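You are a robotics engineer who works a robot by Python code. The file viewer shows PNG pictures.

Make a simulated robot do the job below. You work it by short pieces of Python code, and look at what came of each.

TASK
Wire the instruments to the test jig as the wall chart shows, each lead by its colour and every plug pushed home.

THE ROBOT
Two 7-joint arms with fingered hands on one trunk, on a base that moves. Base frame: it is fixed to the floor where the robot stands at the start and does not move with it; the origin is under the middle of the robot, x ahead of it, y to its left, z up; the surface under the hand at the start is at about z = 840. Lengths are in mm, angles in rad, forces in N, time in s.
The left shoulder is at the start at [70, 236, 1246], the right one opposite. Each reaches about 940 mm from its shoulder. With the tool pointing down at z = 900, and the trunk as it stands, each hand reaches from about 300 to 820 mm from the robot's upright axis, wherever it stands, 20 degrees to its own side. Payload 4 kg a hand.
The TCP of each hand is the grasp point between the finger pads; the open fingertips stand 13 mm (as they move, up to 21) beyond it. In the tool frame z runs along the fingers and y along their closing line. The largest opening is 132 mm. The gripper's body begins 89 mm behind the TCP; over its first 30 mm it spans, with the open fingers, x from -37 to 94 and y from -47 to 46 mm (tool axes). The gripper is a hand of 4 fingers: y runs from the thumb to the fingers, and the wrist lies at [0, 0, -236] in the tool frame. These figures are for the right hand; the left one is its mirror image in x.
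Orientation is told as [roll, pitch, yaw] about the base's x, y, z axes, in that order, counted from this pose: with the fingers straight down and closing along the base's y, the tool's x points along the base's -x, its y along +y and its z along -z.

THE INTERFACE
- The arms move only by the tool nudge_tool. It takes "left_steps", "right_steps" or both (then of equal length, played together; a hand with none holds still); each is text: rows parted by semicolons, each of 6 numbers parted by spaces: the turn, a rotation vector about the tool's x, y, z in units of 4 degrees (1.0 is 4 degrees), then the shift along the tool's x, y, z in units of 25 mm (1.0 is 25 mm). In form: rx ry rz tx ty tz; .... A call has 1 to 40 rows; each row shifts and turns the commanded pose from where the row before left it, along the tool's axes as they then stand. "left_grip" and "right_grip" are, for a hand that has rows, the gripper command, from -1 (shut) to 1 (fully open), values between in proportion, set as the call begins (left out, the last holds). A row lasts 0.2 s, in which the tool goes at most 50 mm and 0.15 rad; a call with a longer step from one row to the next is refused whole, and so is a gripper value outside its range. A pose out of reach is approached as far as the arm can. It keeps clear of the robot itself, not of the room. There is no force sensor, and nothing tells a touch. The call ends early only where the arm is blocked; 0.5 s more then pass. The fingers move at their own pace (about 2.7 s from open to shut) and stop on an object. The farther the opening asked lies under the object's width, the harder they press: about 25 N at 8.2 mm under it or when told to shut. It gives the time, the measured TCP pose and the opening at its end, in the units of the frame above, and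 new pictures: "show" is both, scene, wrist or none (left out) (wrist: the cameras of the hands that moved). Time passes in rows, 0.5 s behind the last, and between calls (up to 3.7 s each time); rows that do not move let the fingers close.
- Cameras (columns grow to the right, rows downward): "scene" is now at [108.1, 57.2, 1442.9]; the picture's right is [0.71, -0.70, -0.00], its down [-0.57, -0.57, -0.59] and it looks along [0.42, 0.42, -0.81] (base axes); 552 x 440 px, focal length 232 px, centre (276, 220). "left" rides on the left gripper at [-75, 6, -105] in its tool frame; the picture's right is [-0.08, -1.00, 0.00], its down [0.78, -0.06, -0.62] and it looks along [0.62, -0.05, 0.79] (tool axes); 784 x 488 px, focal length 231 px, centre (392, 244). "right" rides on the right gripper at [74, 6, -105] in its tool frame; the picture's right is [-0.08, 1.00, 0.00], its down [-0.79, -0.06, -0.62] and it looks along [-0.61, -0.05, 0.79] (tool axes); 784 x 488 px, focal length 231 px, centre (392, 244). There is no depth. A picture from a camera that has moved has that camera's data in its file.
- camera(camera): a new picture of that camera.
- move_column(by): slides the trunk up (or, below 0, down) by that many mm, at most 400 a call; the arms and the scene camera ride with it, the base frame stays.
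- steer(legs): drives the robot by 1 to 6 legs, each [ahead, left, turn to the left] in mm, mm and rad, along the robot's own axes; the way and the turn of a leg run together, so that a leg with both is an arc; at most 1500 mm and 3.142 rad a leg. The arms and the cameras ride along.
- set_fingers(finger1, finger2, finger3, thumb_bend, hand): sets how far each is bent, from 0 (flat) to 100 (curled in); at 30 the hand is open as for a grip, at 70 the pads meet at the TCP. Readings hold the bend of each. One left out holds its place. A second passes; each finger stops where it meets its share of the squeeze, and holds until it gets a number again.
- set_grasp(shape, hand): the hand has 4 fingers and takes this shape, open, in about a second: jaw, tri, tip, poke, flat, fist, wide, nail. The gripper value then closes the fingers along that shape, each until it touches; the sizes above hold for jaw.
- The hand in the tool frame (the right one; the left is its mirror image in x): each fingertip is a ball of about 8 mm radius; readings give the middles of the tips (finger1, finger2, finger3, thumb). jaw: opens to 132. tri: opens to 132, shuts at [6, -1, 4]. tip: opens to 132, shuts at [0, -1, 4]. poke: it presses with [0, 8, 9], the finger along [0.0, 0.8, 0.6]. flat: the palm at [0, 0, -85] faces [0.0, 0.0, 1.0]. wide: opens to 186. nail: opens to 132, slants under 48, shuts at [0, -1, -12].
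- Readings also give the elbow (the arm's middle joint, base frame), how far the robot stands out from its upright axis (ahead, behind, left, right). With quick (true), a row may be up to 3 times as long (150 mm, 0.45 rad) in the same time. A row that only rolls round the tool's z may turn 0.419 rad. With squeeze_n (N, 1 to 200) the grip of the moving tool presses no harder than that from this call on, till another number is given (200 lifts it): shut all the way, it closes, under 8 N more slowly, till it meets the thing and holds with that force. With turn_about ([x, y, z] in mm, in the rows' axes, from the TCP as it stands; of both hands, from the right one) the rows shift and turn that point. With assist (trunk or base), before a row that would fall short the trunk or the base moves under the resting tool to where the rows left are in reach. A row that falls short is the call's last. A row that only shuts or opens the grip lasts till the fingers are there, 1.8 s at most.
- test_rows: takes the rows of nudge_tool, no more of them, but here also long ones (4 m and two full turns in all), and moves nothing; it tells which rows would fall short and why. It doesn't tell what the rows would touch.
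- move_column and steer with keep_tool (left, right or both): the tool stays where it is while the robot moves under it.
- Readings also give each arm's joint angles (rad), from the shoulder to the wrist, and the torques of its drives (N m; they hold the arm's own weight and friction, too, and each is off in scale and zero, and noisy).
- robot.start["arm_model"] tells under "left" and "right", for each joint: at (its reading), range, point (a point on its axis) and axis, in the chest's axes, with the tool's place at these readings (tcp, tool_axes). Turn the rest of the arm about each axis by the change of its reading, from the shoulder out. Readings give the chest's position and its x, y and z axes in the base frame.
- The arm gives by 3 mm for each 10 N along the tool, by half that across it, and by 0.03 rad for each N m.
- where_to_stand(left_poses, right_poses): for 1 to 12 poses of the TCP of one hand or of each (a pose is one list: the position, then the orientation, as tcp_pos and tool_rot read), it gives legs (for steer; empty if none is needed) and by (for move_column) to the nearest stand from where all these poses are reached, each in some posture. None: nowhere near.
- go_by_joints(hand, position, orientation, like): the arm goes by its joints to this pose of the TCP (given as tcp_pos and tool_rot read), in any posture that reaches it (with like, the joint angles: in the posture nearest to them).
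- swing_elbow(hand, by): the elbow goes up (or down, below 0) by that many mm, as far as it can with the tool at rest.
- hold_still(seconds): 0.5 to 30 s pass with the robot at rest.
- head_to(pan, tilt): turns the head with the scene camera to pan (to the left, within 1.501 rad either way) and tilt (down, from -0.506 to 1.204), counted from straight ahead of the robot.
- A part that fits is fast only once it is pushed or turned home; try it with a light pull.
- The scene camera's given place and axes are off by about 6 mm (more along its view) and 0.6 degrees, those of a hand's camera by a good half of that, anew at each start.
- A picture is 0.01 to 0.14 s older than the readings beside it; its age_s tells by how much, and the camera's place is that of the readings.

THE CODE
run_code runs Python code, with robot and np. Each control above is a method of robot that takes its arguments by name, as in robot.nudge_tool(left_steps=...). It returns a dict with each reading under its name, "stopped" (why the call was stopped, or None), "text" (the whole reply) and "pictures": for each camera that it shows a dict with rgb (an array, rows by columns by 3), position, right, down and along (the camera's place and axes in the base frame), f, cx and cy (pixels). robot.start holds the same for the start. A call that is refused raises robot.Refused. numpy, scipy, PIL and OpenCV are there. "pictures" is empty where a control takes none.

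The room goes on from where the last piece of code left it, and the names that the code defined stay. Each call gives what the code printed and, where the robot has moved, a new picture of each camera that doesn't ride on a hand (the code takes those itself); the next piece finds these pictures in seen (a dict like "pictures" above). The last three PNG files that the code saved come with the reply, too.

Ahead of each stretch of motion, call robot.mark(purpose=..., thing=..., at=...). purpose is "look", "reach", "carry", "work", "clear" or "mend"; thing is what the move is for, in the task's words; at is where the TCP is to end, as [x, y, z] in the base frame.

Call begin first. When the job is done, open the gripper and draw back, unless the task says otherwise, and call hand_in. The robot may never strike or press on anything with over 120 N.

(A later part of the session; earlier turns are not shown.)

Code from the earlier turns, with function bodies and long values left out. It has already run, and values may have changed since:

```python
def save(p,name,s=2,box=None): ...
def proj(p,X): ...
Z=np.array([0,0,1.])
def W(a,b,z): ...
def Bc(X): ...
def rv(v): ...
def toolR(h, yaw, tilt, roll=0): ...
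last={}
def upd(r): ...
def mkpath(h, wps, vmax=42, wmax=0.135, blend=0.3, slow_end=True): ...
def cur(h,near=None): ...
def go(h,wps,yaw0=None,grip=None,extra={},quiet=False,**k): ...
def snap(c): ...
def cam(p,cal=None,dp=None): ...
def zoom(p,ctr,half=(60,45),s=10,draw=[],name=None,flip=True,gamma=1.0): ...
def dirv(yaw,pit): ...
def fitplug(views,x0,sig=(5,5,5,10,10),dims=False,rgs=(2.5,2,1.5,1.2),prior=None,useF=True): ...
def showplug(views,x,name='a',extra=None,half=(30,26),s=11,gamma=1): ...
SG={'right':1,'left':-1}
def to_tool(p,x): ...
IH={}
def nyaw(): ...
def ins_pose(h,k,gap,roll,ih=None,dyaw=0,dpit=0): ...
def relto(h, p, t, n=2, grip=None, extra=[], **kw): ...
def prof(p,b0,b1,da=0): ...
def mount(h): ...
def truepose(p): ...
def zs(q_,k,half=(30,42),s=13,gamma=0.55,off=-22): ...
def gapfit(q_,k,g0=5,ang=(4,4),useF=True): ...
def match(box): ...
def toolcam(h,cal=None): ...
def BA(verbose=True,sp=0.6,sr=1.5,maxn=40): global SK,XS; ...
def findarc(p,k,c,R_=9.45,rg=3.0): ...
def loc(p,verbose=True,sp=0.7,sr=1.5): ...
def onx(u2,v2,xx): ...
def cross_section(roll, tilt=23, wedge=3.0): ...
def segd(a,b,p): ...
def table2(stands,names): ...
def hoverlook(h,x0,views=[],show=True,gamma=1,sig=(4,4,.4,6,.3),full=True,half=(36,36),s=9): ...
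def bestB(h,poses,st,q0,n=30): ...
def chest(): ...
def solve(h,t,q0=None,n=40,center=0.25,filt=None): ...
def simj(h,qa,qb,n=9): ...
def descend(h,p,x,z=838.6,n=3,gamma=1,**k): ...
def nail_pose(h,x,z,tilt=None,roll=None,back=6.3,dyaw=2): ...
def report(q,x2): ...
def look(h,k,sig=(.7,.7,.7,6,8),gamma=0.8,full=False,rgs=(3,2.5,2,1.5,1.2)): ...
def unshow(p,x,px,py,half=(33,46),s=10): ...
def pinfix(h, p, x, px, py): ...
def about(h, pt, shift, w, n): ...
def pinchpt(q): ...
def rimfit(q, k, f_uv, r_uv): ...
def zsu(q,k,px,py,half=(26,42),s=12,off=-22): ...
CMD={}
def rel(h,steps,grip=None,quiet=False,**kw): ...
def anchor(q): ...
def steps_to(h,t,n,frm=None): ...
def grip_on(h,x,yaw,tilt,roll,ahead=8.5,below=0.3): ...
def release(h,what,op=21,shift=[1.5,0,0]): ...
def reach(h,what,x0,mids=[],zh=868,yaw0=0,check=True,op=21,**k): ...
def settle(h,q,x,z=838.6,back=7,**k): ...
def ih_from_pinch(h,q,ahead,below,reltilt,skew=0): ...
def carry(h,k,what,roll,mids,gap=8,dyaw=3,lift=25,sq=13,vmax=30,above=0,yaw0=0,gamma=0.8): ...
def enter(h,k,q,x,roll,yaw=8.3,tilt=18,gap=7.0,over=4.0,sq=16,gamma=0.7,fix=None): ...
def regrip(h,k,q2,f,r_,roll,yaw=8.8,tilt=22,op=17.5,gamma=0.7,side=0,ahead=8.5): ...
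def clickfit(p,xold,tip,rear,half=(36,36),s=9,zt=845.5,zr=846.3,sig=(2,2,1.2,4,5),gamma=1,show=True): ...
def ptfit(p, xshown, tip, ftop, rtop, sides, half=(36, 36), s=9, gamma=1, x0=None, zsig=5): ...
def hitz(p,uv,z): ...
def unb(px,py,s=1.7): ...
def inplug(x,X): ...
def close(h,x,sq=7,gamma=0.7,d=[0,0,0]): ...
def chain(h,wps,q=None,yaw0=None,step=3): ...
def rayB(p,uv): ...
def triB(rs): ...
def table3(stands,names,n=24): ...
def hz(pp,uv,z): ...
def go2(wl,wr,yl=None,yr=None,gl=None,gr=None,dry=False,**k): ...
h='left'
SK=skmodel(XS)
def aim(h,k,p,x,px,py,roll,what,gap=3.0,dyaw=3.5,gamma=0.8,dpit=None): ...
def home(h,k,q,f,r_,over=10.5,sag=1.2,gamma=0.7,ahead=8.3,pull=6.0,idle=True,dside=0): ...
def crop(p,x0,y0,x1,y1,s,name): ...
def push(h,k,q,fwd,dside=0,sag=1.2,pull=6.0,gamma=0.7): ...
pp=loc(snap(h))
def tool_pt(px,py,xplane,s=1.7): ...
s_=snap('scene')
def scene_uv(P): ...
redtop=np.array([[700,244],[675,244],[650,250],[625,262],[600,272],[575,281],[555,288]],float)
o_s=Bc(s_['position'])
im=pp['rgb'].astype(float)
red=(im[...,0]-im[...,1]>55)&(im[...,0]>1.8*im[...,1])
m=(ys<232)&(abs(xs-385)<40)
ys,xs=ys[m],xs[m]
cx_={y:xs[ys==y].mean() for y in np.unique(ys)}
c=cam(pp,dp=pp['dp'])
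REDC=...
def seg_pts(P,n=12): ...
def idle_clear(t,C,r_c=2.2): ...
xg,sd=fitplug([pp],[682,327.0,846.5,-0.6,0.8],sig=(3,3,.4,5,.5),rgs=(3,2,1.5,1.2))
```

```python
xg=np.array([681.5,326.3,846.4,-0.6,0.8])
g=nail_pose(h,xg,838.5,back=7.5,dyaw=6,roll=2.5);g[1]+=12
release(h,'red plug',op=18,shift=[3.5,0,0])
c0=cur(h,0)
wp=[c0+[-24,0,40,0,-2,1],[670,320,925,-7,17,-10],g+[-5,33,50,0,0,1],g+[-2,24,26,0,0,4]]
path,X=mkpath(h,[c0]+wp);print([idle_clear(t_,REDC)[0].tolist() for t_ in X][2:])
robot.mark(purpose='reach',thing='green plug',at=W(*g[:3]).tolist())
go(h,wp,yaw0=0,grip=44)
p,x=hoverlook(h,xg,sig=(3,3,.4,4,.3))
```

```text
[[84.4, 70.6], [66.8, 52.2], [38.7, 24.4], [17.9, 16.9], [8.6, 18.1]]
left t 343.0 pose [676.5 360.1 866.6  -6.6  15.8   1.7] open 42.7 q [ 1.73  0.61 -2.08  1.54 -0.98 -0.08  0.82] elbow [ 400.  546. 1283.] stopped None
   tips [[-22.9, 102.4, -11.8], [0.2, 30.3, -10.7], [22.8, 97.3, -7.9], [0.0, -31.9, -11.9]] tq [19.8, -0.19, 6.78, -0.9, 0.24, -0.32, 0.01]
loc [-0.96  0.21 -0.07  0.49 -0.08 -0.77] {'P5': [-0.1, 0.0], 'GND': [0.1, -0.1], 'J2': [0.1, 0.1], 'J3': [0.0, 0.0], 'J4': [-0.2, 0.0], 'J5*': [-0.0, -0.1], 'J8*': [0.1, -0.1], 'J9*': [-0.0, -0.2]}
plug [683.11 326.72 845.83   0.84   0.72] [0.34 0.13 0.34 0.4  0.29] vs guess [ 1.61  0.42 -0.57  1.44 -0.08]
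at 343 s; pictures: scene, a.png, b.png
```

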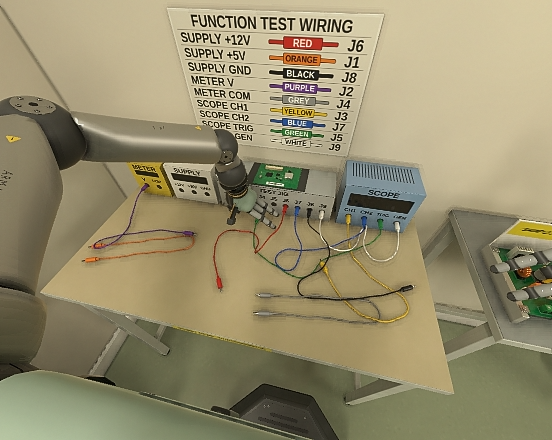

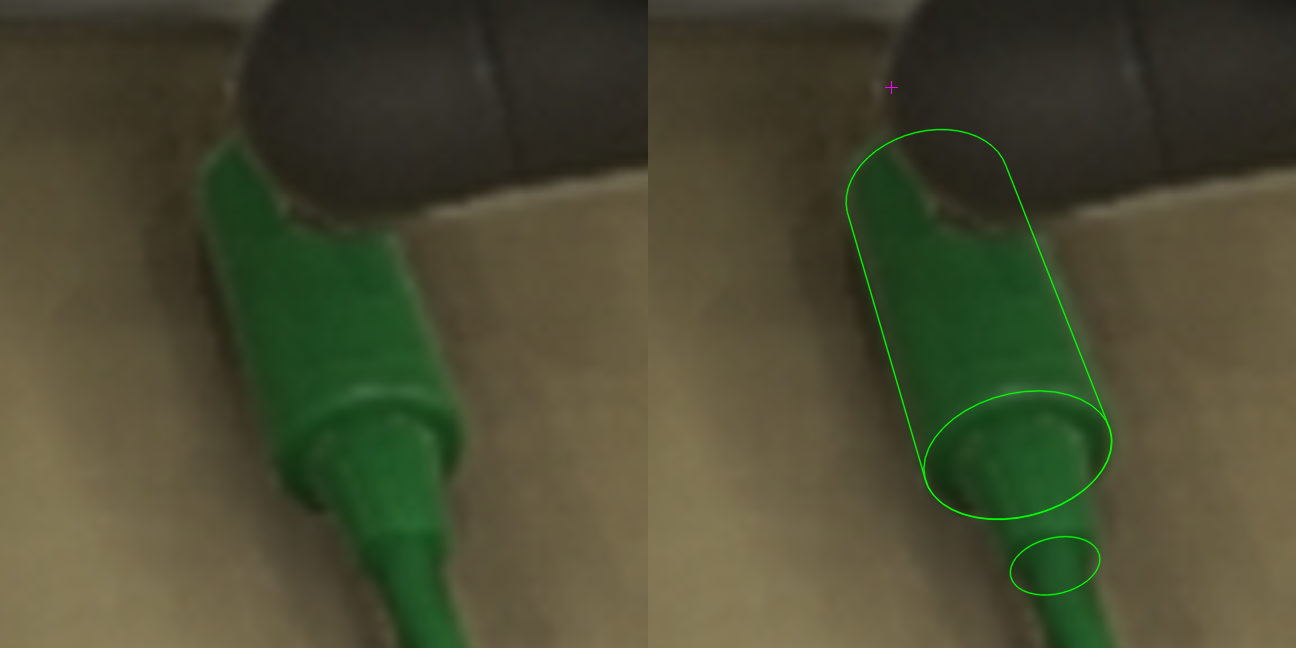

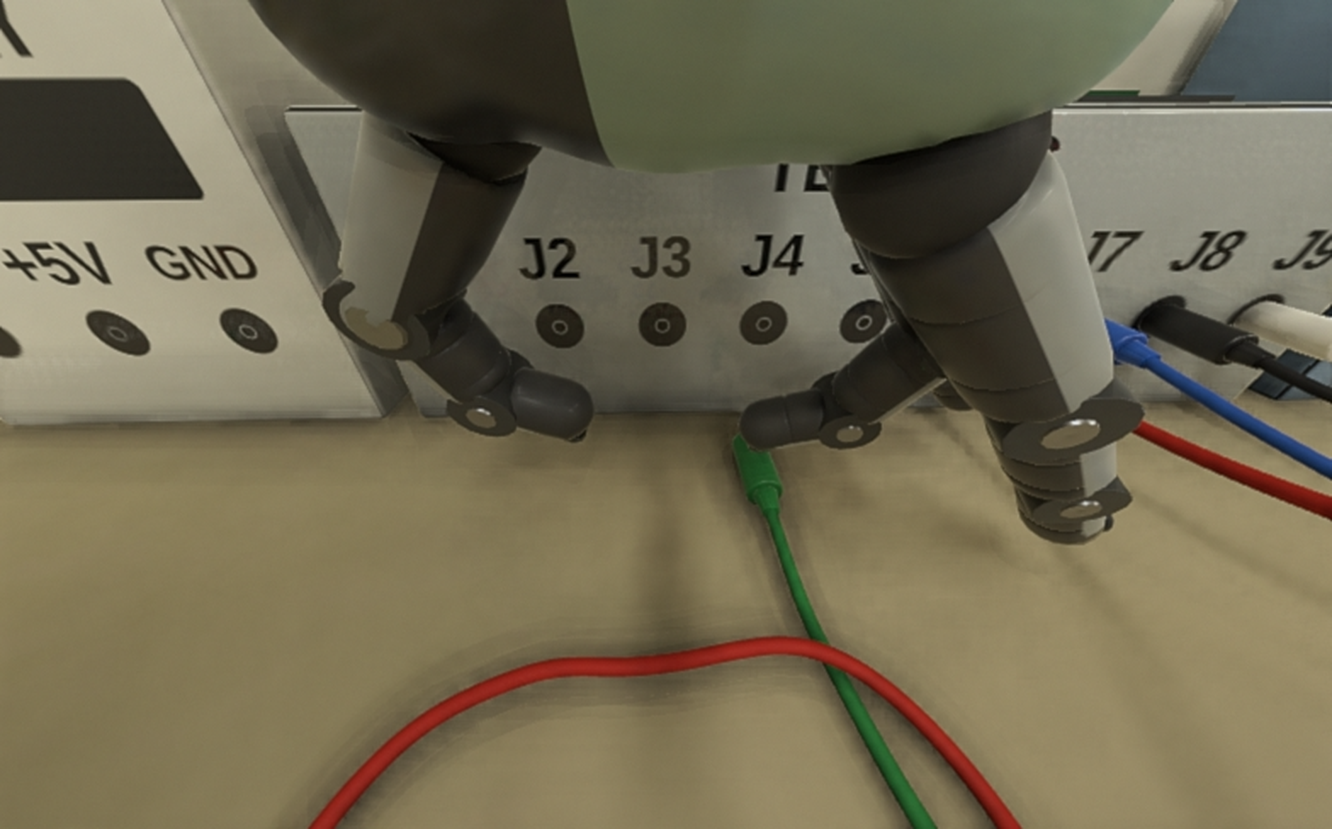

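```python
anchor(p)
w1=np.array([677.3,349,858,-6.6,16,3]);w2=np.array([678,340.5,849,-6.6,16,1]);w3=np.array([678.5,338.3,838.7,-6.6,16,-2.5])
print([idle_clear(w,REDC) for w in (w1,w2,w3)])
R_=lambda w:(w[:3],toolR(h,*w[3:]))
rel(h,steps_to(h,w1,1)+steps_to(h,w2,1,R_(w1))+steps_to(h,w3,2,R_(w2)))
q=loc(snap(h),False);x2,sd=fitplug([q],x,sig=(1.5,1.5,.4,3,.3));report(q,x2)
save(q['rgb'][::-1,::-1],'b',1.7);zoom(q,(380,250),(90,45),7,name='a')
```

```text
[(array([ 2.6, 13.8]), np.float64(9.8)), (array([-0.2, 11.4]), np.float64(4.4)), (array([ 2.6, 14.5]), np.float64(0.4))]
left t 344.3 pose [678.  340.1 839.6  -6.3  16.1  -2. ] open 42.9 q [ 1.68  0.59 -2.09  1.51 -0.89 -0.07  0.83] elbow [ 406.  536. 1264.] stopped None
   tips [[-22.9, 102.4, -11.8], [0.2, 30.3, -10.7], [22.8, 97.3, -7.9], [0.3, -32.6, -13.3]] tq [18.3, -1.15, 6.74, -1.04, 0.48, -0.07, 0.01]
true [678.01 339.79 839.53] plug [682.58 326.96 846.61   1.7    0.81] ahead of pinch 7.1 side 13.9 below 5.5 skew -7.9 rel tilt 14.9
at 344 s; pictures: scene, b.png, a.png
```

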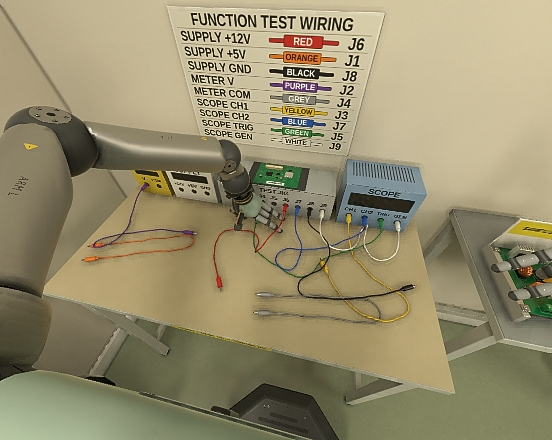

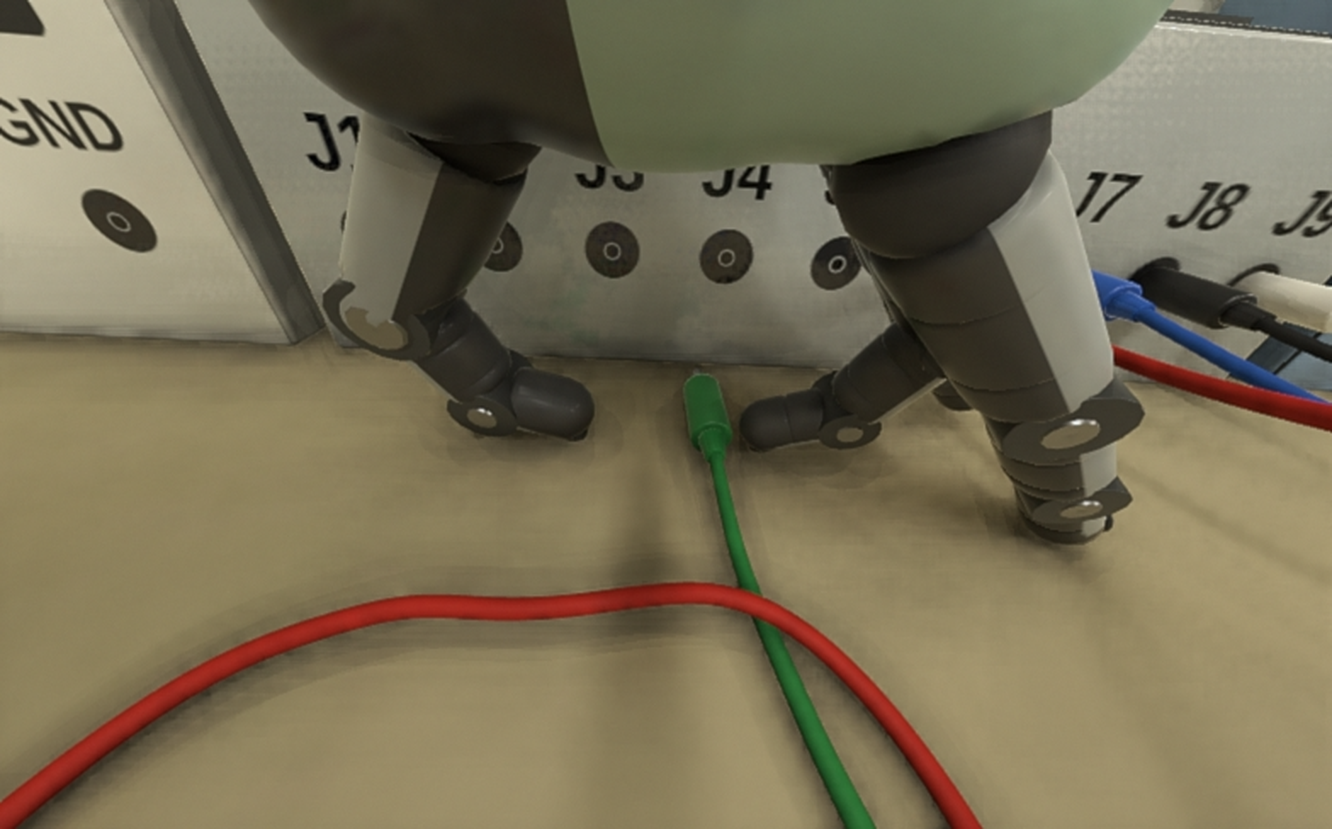

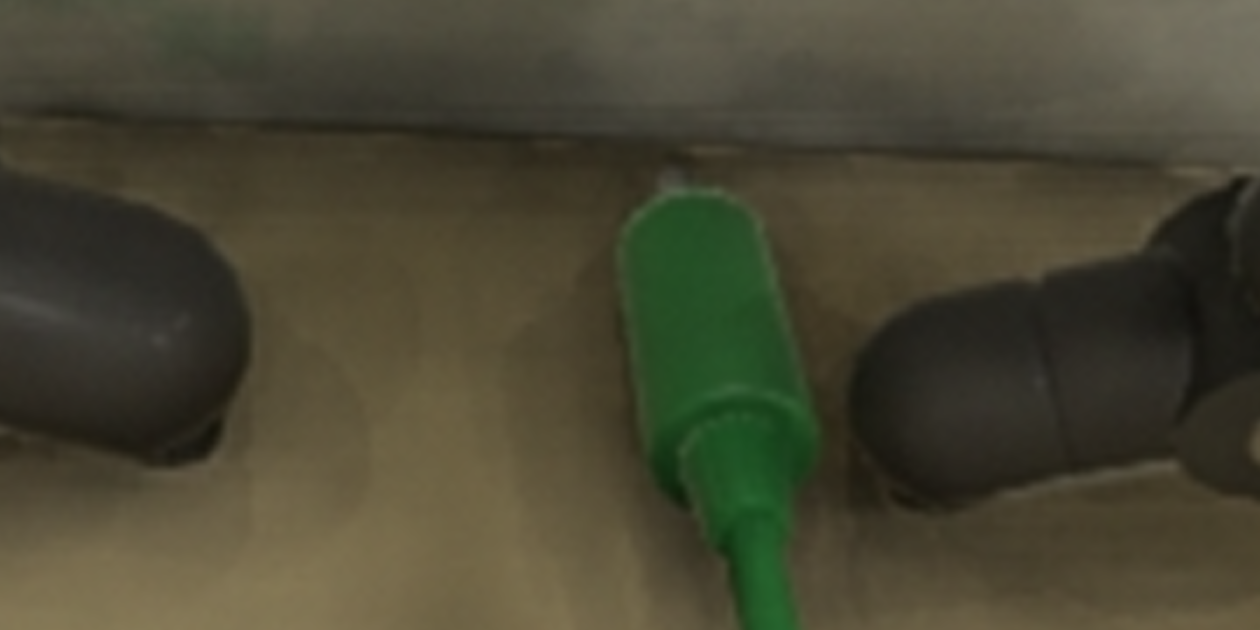

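```python
rel(h,[[0,-3,-0.8],[0,0,0],[0,0,0]],grip=15,squeeze_n=7)
q=loc(snap(h),False);x2,sd=fitplug([q],x2+[0.5,7,0,-5,0],sig=(2.5,4,.4,8,.3),rgs=(4,3,2,1.5,1.2));report(q,x2)
showplug([q],x2,'a',half=(36,36),s=9,gamma=0.8)
```

```text
left t 345.4 pose [677.9 334.7 837.5  -6.5  16.2  -2.6] open 19.2 q [ 1.67  0.59 -2.09  1.5  -0.89 -0.07  0.83] elbow [ 406.  535. 1260.] stopped None
   tips [[-23.5, 100.4, -10.8], [0.2, 14.3, -12.6], [23.3, 98.2, -8.0], [0.6, -20.6, -13.1]] tq [17.8, 0.06, 6.15, -0.81, 0.32, -0.1, -0.09]
true [678.84 335.29 838.51] plug [681.32 337.06 848.17   6.34   0.83] ahead of pinch 5.1 side 1.9 below 2.9 skew -12.6 rel tilt 14.5
at 345 s; pictures: scene, a.png
```

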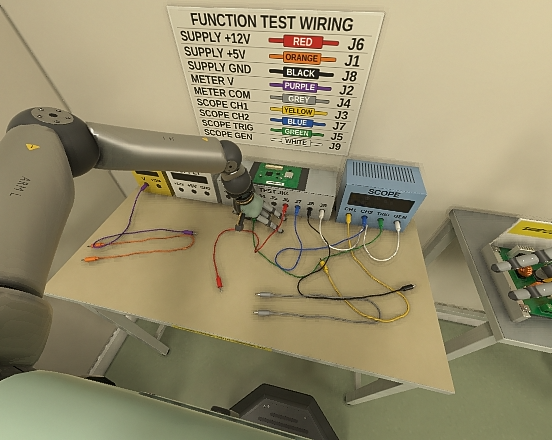

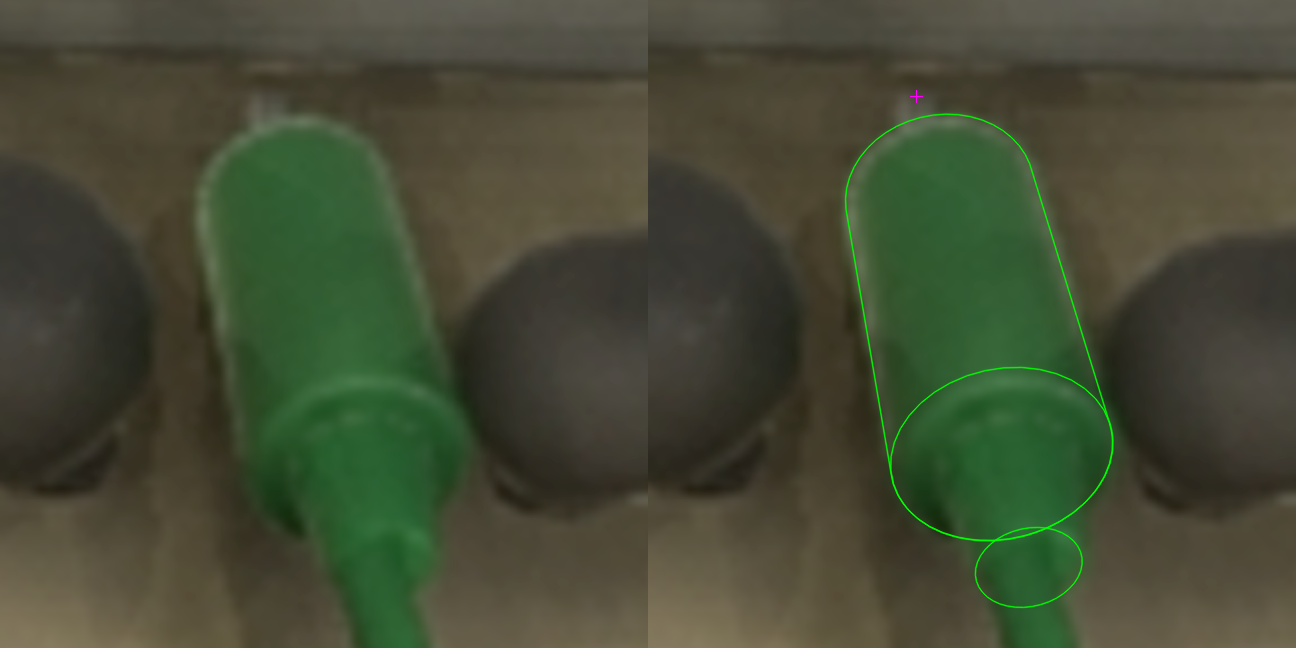

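```python
rel(h,[[0.3,1.5,0,0,0,3.8],[0,0,0]],grip=0,squeeze_n=7,quiet=True)
q_,x=close(h,x2+[1.5,1.5,-1.5,0,0])
save(q_['rgb'][::-1,::-1],'b',1.7)
```

```text
left t 347.3 pose [676.9 336.6 837.2  -2.7  16.   -2.8] open 8.0 q [ 1.66  0.58 -2.07  1.5  -0.91 -0.08  0.89] elbow [ 406.  533. 1259.] stopped None
   tips [[-23.1, 100.3, -10.5], [-0.4, 10.7, -10.3], [22.9, 88.1, -1.0], [0.0, -15.5, -12.9]] tq [17.19, 0.03, 5.63, -0.77, 0.09, -0.1, -0.14]
true [677.88 336.72 838.71] plug [681.58 340.   847.26   5.1    2.55] ahead of pinch 6.9 side -0.5 below 2.8 skew -7.6 rel tilt 12.9
at 347 s; pictures: scene, a.png, b.png
```

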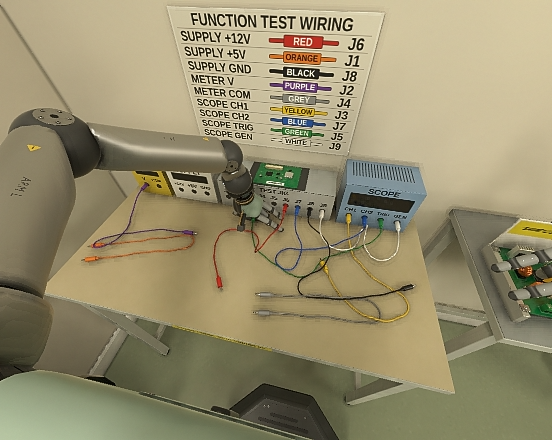

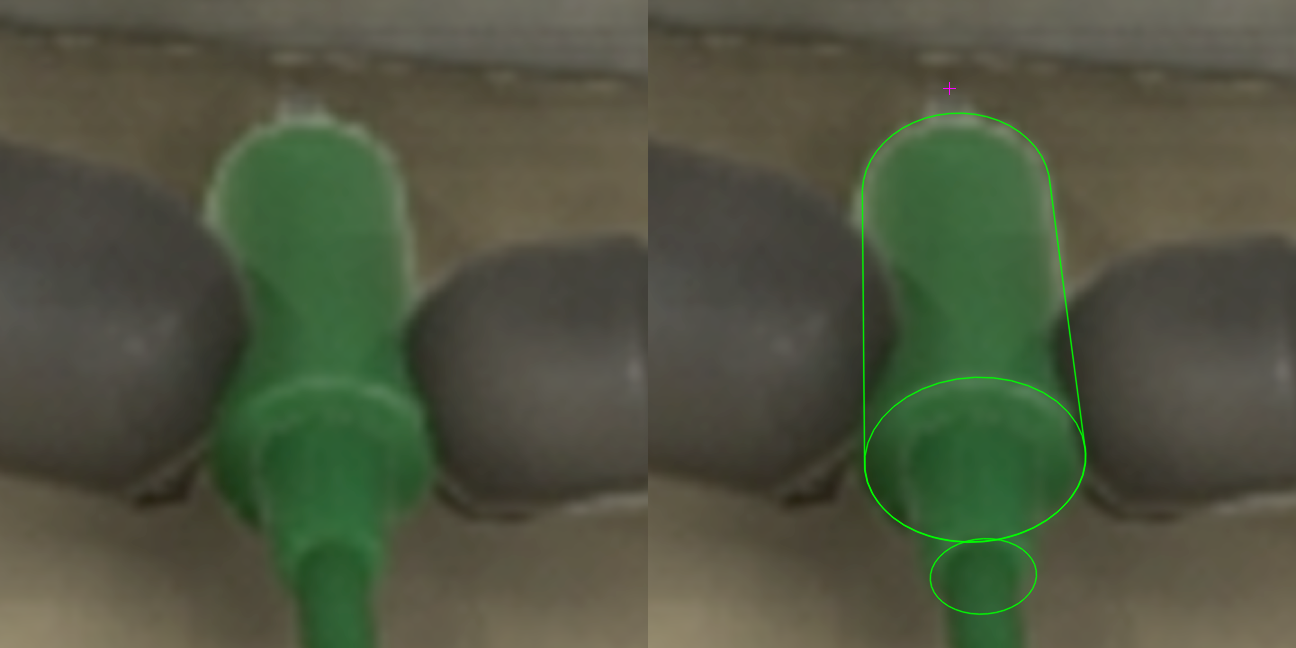

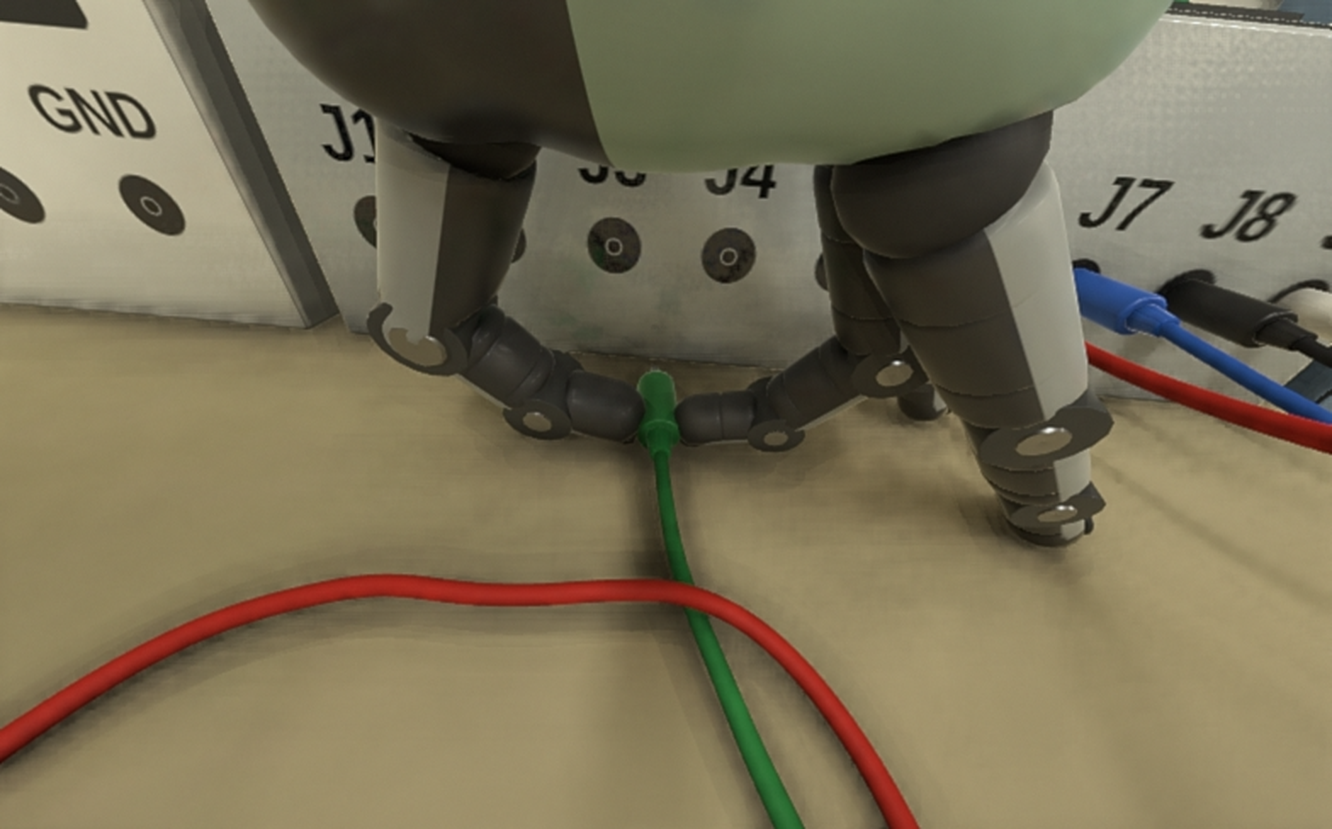

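```python
k='J5'
t=ins_pose(h,k,8,-21,dyaw=-3,dpit=0);c0=cur(h,0);print(t)
wp=[c0+[-2,14,18,0,0,0],[672,358,885,-5,16,-8],[668,335,903,-9,16,-18],t+[-16,12,18,0,0,0],t+[-8,0,2,0,0,0],t]
robot.mark(purpose='carry',thing='green plug to J5',at=W(*t[:3]).tolist())
go(h,wp,yaw0=0,grip=0,extra=dict(squeeze_n=13),vmax=22)
p,x,e=look(h,k,full=True)
```

```text
[685.8  274.65 877.76 -12.01  15.94 -21.  ]
left t 349.6 pose [687.4 275.1 878.  -12.   16.2 -21. ] open 6.2 q [ 1.64  0.64 -1.97  1.44 -0.77  0.22  0.73] elbow [ 397.  554. 1252.] stopped None
   tips [[-22.8, 87.1, 0.0], [-0.7, 10.1, -10.1], [22.7, 78.7, 3.2], [-0.1, -15.1, -13.0]] tq [19.81, -0.06, 7.37, -0.53, 0.77, 0.1, 0.04]
loc [ 0.01  0.8  -0.69  0.95  0.1  -0.33] {'J1*': [-0.1, -0.0], 'J2': [0.0, 0.0], 'J4*': [-0.0, -0.1], 'J5*': [0.0, -0.1], 'J6*': [0.1, -0.0], 'CH1*': [0.1, -0.1]}
moved in hand [-0.4  -0.21 -0.52 -1.65  0.5 ] sd [0.47 0.21 0.37 0.43 0.73]
true [688.06 275.68 877.49] plug [692.32 280.54 884.03  -5.44   0.73] ahead of pinch 6.7 side -0.5 below 3.2 skew -5.9 rel tilt 13.1
tip - socket [-6.24  0.22 -0.43]
at 350 s; pictures: scene, a.png, b.png
```

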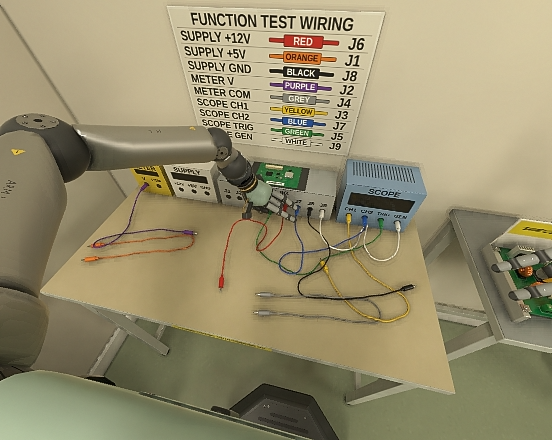

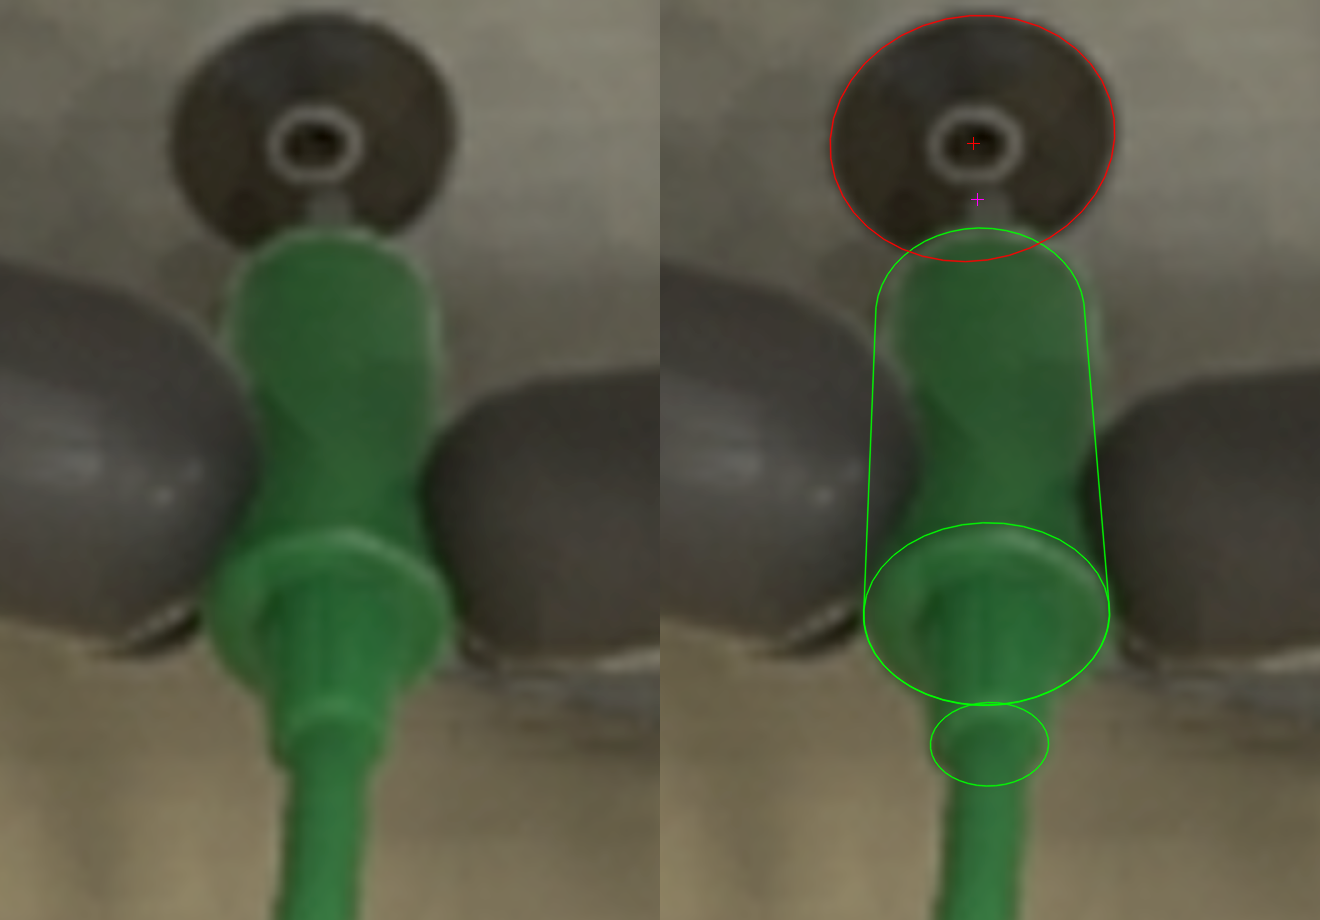

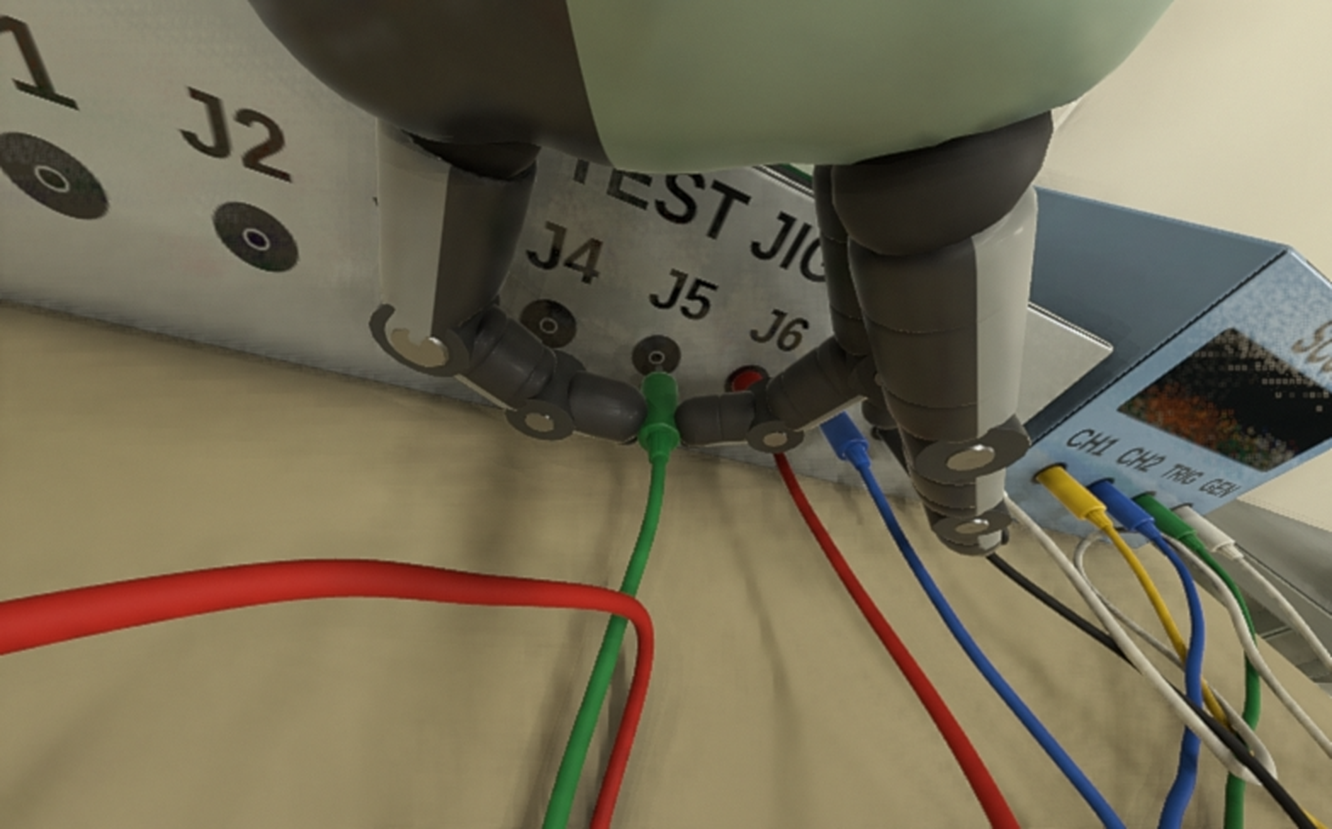

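```python
p,x=aim(h,k,p,x,330,202,-21,'green plug into J5',dpit=1)
```

```text
plug [692.29 280.27 884.07  -6.64   0.91] tip [718.36 277.23 884.49]
delta [ 3.42 -0.57  0.28] [691.48 275.11 877.77  -9.78  16.29 -21.  ]
left t 350.4 pose [689.6 275.5 875.6  -9.6  16.  -20.8] open 6.1 q [ 1.63  0.64 -1.96  1.44 -0.78  0.19  0.76] elbow [ 398.  549. 1256.] stopped None
   tips [[-22.8, 87.1, 0.0], [-0.7, 10.1, -10.1], [22.7, 78.7, 3.2], [-0.1, -15.1, -13.0]] tq [20.19, -0.74, 7.41, -0.99, 0.68, 0.3, -0.05]
tip - socket [-4.33  1.5  -1.18] [694.19 281.29 883.32  -4.29   0.68]
at 350 s; pictures: scene, a.png
```

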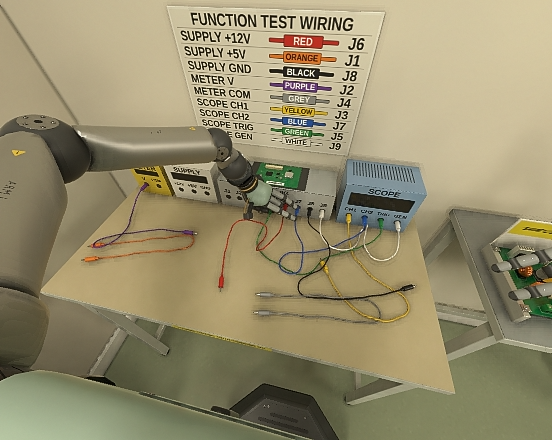

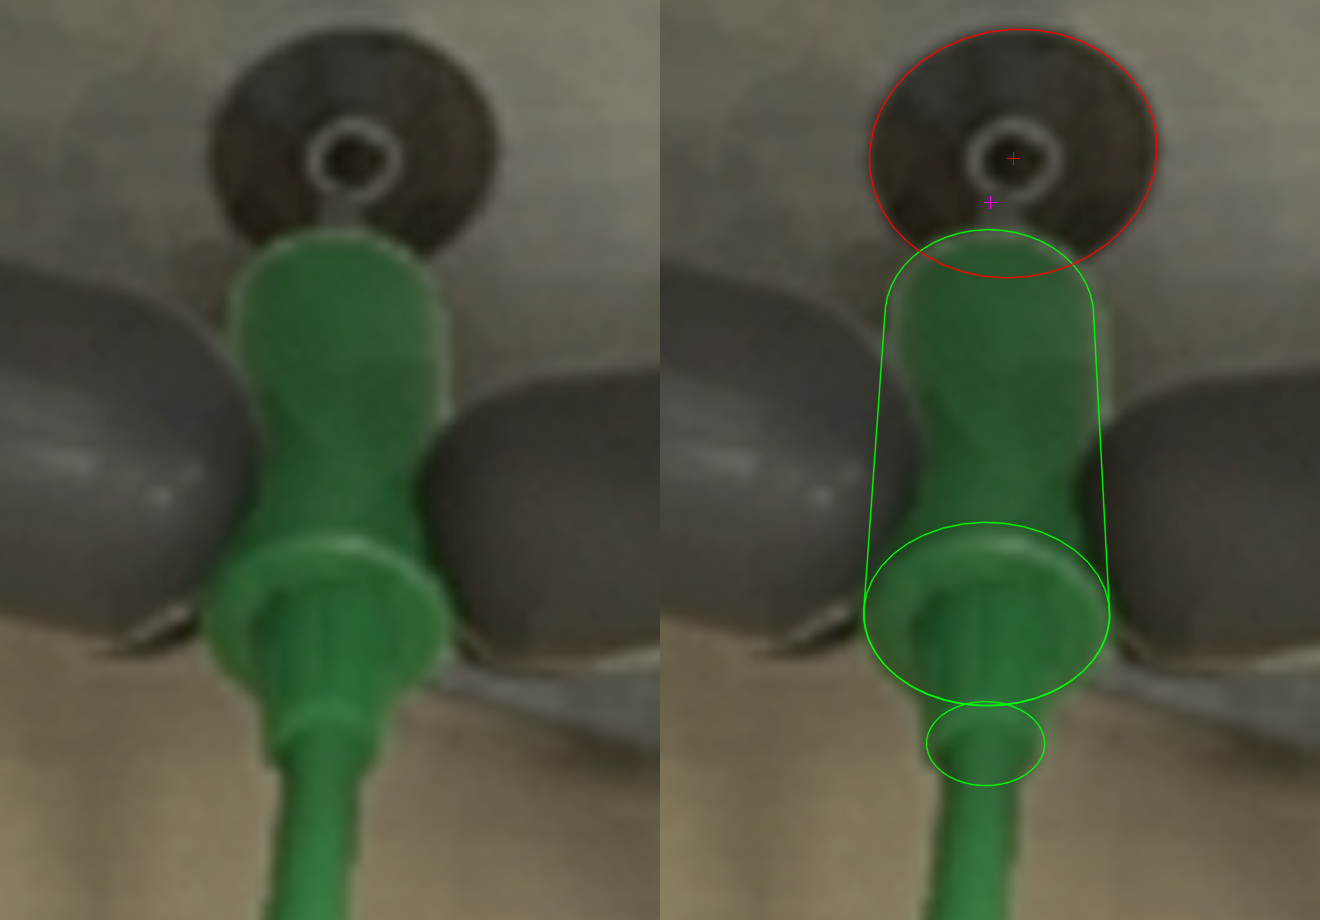

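```python
def enter(h,k,q,x,roll,yaw=8.3,tilt=18,gap=7.0,over=4.0,sq=16,gamma=0.7,fix=None,pre=None):
    tp,tR=truepose(q);tip=x[:3]+dirv(*x[3:])*26.25;e=SK[k]-tip
    if fix is not None: e[1:]=fix
    if pre is None: pre=np.clip(SG[h]*yaw+nyaw()+0.8-cur(h,0)[3],-2,2)
    st=about(h,(tp,tip),[1.0,e[1],e[2]],[0,0,pre*0.5],1)
    tp2=tp+st[0][:3];st+=about(h,(tp2,tip+[1,e[1],e[2]]),[e[0]+0.5,0,0.2],[0,0,pre*0.5],1)
    p1=tp+sum(s[:3] for s in st);R1=rv(Z*np.radians(pre))@tR
    pc=(q['tips'][1]+q['tips'][3])/2;al=(IH[h][0]-pc)@IH[h][1];pv=IH[h][0]-IH[h][1]*al
    R=toolR(h,SG[h]*yaw+nyaw()+0.8,tilt,roll)
    t=np.r_[SK[k]-dirv(nyaw(),0)*(gap+13.25+al)-R@pv+[over,0,1.0],SG[h]*yaw+nyaw()+0.8,tilt,roll]
    st+=steps_to(h,t,3,(p1,R1))
    rel(h,st,grip=0,squeeze_n=sq)
    q2=loc(snap(h),False);print(truepose(q2)[0],'cmd',CMD[h][0],last[h+'_bend'])
    save(zs(q2,k,(40,42),12,gamma),'a',1);return q2
x=pinfix(h,p,x,341,203)
p2=enter(h,k,p,x,-21,yaw=7.3,tilt=18)
```

```text
plug [694.17 281.06 883.38  -5.27   0.96] tip [720.3  278.65 883.82]
left t 352.3 pose [701.1 272.7 877.6  -7.   17.8 -20.9] open 4.6 q [ 1.62  0.63 -1.96  1.44 -0.74  0.14  0.81] elbow [ 399.  546. 1251.] stopped None
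   tips [[-22.8, 87.1, 0.0], [-0.6, 8.6, -11.8], [22.7, 78.7, 3.2], [-0.1, -15.1, -13.0]] tq [22.79, -0.86, 9.7, -2.99, 2.53, -1.39, -0.07]
[701.26 273.24 878.02] cmd [704.84 273.21 879.41] [16.0, 74.0, 26.0, 90.0]
at 352 s; pictures: scene, a.png
```

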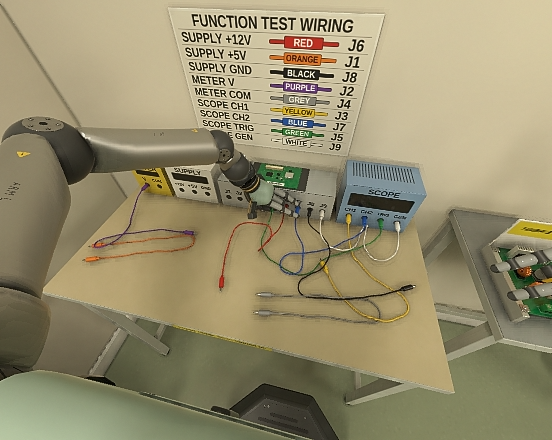

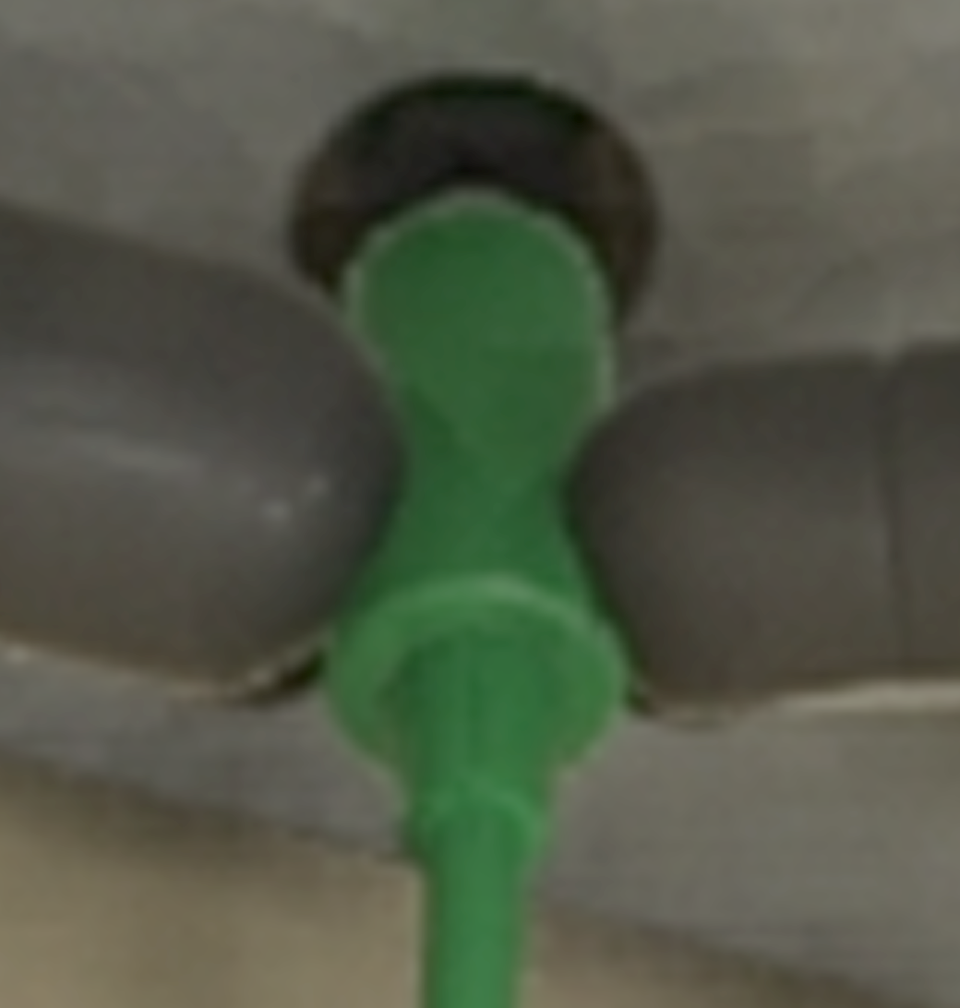

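```python
def regrip(h,k,q2,f,r_,roll,yaw=8.5,tilt=22,op=17.5,gamma=0.7,comp=[1.2,-0.7,1.3],ahead=10.8,maxgap=7.6):
    xr=rimfit(q2,k,zsu(q2,k,*f,(40,42)),zsu(q2,k,*r_,(40,42)));report(q2,xr)
    gap=(SK[k][0]-xr[0])-13.25;yw=nyaw()+0.35*(xr[3]-nyaw());pt=np.clip(0.5*xr[4]+1.0,0,3.5)
    if gap>maxgap: print('not deep enough');return None
    xg=np.r_[SK[k]-dirv(yw,pt)*(gap+13.25),yw,pt]
    t=grip_on(h,xg,SG[h]*yaw+nyaw()+0.8,tilt,roll,ahead=ahead,below=0.6)
    d=truepose(q2)[0]-CMD[h][0]
    rel(h,[d*0.5,d*0.5],grip=op,quiet=True)
    rel(h,steps_to(h,t+np.r_[comp,0,0,0],2))
    q=loc(snap(h),False);anchor(q);print('true',truepose(q)[0],'miss',t[:3]-truepose(q)[0]);q['t']=t
    save(zs(q,k,(40,42),12,gamma),'a',1);return q
p4=regrip(h,k,p2,(478,197),(482,587),-21)
```

```text
gap 5.3 yaw 0.8 pitch 4.8 res [ 0.06 -0.   -0.    0.  ]
true [701.26 273.24 878.02] plug [706.22 277.57 883.24   0.82   4.83] ahead of pinch 7.8 side 0.6 below 6.1 skew -5.6 rel tilt 10.4
left t 354.1 pose [700.4 269.3 876.1  -8.6  22.1 -20.8] open 18.2 q [ 1.61  0.68 -1.95  1.51 -0.69  0.05  0.8 ] elbow [ 391.  560. 1247.] stopped None
   tips [[-23.2, 101.4, -11.9], [-0.2, 16.8, -11.0], [23.4, 100.8, -9.5], [-0.6, -18.7, -12.9]] tq [19.11, -0.01, 7.53, -0.13, 1.05, 0.13, -0.04]
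true [700.47 269.98 876.71] miss [-1.29  2.46 -3.08]
at 354 s; pictures: scene, a.png
```

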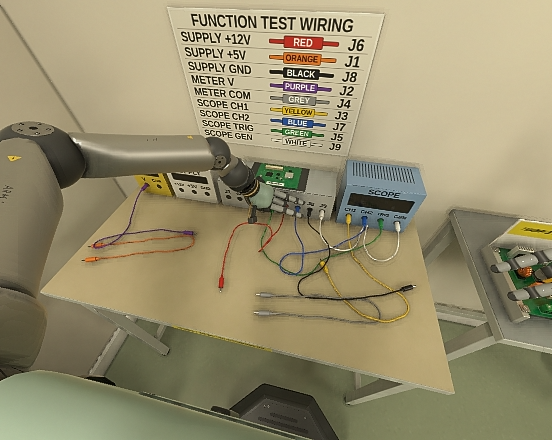

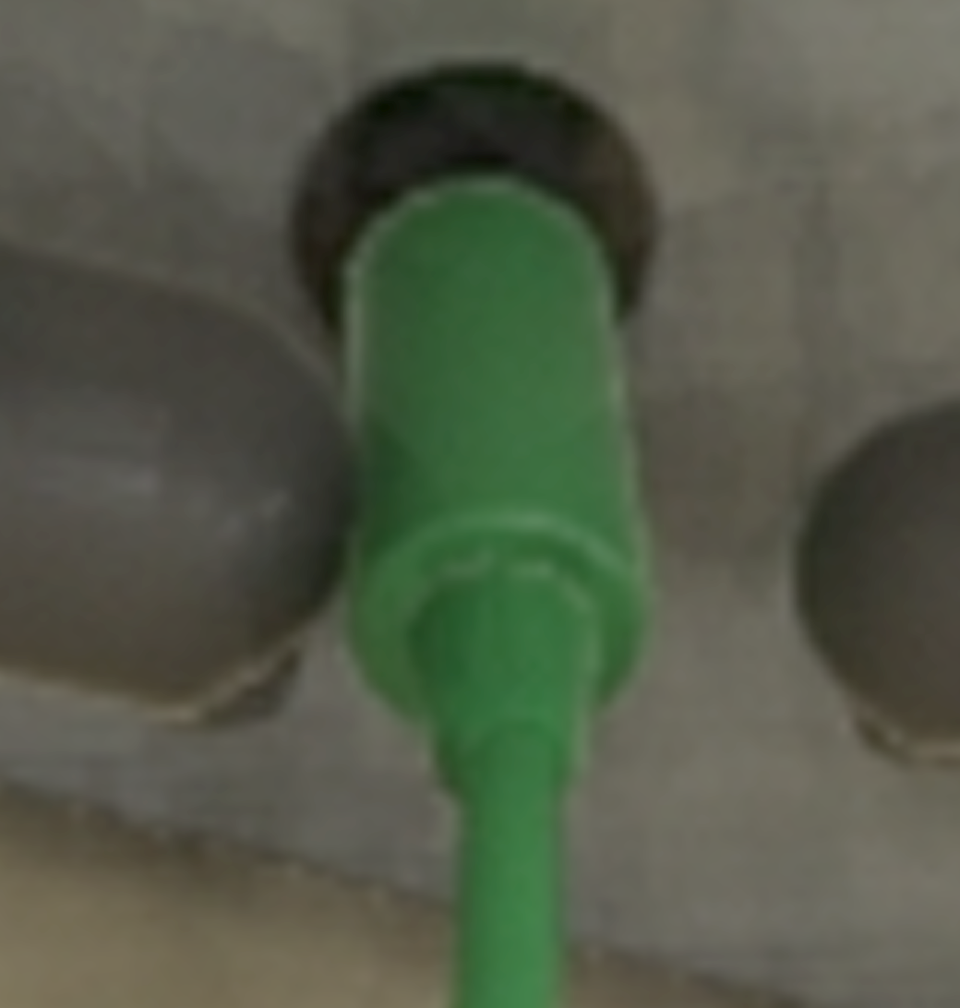

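```python
def home(h,k,q,f,r_,over=10.0,sag=1.4,gamma=0.7,ahead=10.8,pull=6.0,dside=0.4,sq=45):
    xr=rimfit(q,k,zsu(q,k,*f,(40,42)),zsu(q,k,*r_,(40,42)));report(q,xr)
    gap=SK[k][0]-xr[0]-13.25;yw=nyaw()+0.3*(xr[3]-nyaw());o=q['t'][3:]
    t=grip_on(h,np.r_[SK[k]-dirv(yw,xr[4])*(gap+13.25),yw,xr[4]],*o,ahead=ahead,below=0.6);d=t[:3]-CMD[h][0];print('fix',d)
    if np.abs(d).max()>1.0: rel(h,[d],quiet=True)
    rel(h,[[0,0,0]],grip=0,squeeze_n=sq,quiet=True)
    upd(robot.set_fingers(finger3=0,hand=h))
    q5=loc(snap(h),False);tp=truepose(q5)[0];print('held at',tp,'wanted',t[:3],last[h+'_bend']);anchor(q5)
    th=grip_on(h,np.r_[SK[k]-dirv(nyaw(),0)*(-1.8+13.25),nyaw(),0],*o,ahead=ahead,below=0.6);print('home at',th[:3])
    th[0]+=tp[0]-t[0];th[1:3]+=0.5*(tp-t[:3])[1:]
    th[:3]+=[over,dside,sag]
    rel(h,steps_to(h,th,5))
    q6=loc(snap(h),False);tp=truepose(q6)[0];print(tp,last[h+'_bend'])
    q8=q6
    if pull:
        rel(h,steps_to(h,np.r_[tp+[-pull,-0.3*dside,0.6],o],3))
        q8=loc(snap(h),False);print(truepose(q8)[0])
    save(np.hstack([zs(q_,k,(26,42),12,gamma) for q_ in (q5,q6,q8)]),'a',0.75);return q6,q8
regrip.__defaults__=(8.5,22,17.5,0.7,[0,0,0],10.8,7.6)
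p6,p8=home(h,k,p4,(484,178),(500,518))
```

```text
gap 5.2 yaw 1.4 pitch 3.7 res [ 0.15 -0.   -0.01  0.  ]
true [700.47 269.98 876.71] plug [706.32 277.4  883.63   1.36   3.67] ahead of pinch 9.9 side -3.6 below 2.7 skew -8.0 rel tilt 14.9
fix [-1.18  2.42 -3.2 ]
held at [698.68 272.48 871.4 ] wanted [699.29 272.4  873.51] [15.0, 74.0, 0.0, 91.0]
home at [706.15 272.63 875.37]
left t 358.3 pose [705.7 270.8 871.3  -8.8  21.6 -20.9] open 89.9 q [ 1.59  0.65 -1.95  1.46 -0.69  0.08  0.78] elbow [ 395.  553. 1242.] stopped None
   tips [[-22.5, 88.8, -1.2], [0.1, 10.1, -12.0], [23.3, 103.6, -12.7], [-0.5, -13.4, -14.0]] tq [27.63, 1.21, 11.77, -5.76, 3.79, -3.58, -0.01]
[706.   272.23 871.12] [15.0, 74.0, 0.0, 91.0]
left t 359.1 pose [703.  273.7 871.9  -8.6  22.2 -21. ] open 89.9 q [ 1.61  0.67 -1.97  1.5  -0.66  0.06  0.79] elbow [ 388.  558. 1246.] stopped None
   tips [[-22.5, 88.8, -1.2], [0.0, 10.6, -11.3], [23.3, 103.6, -12.7], [-0.5, -13.4, -14.0]] tq [19.71, -0.55, 7.44, 0.46, 0.65, 0.9, 0.01]
[704.4  272.61 871.79]
at 359 s; pictures: scene, a.png
```

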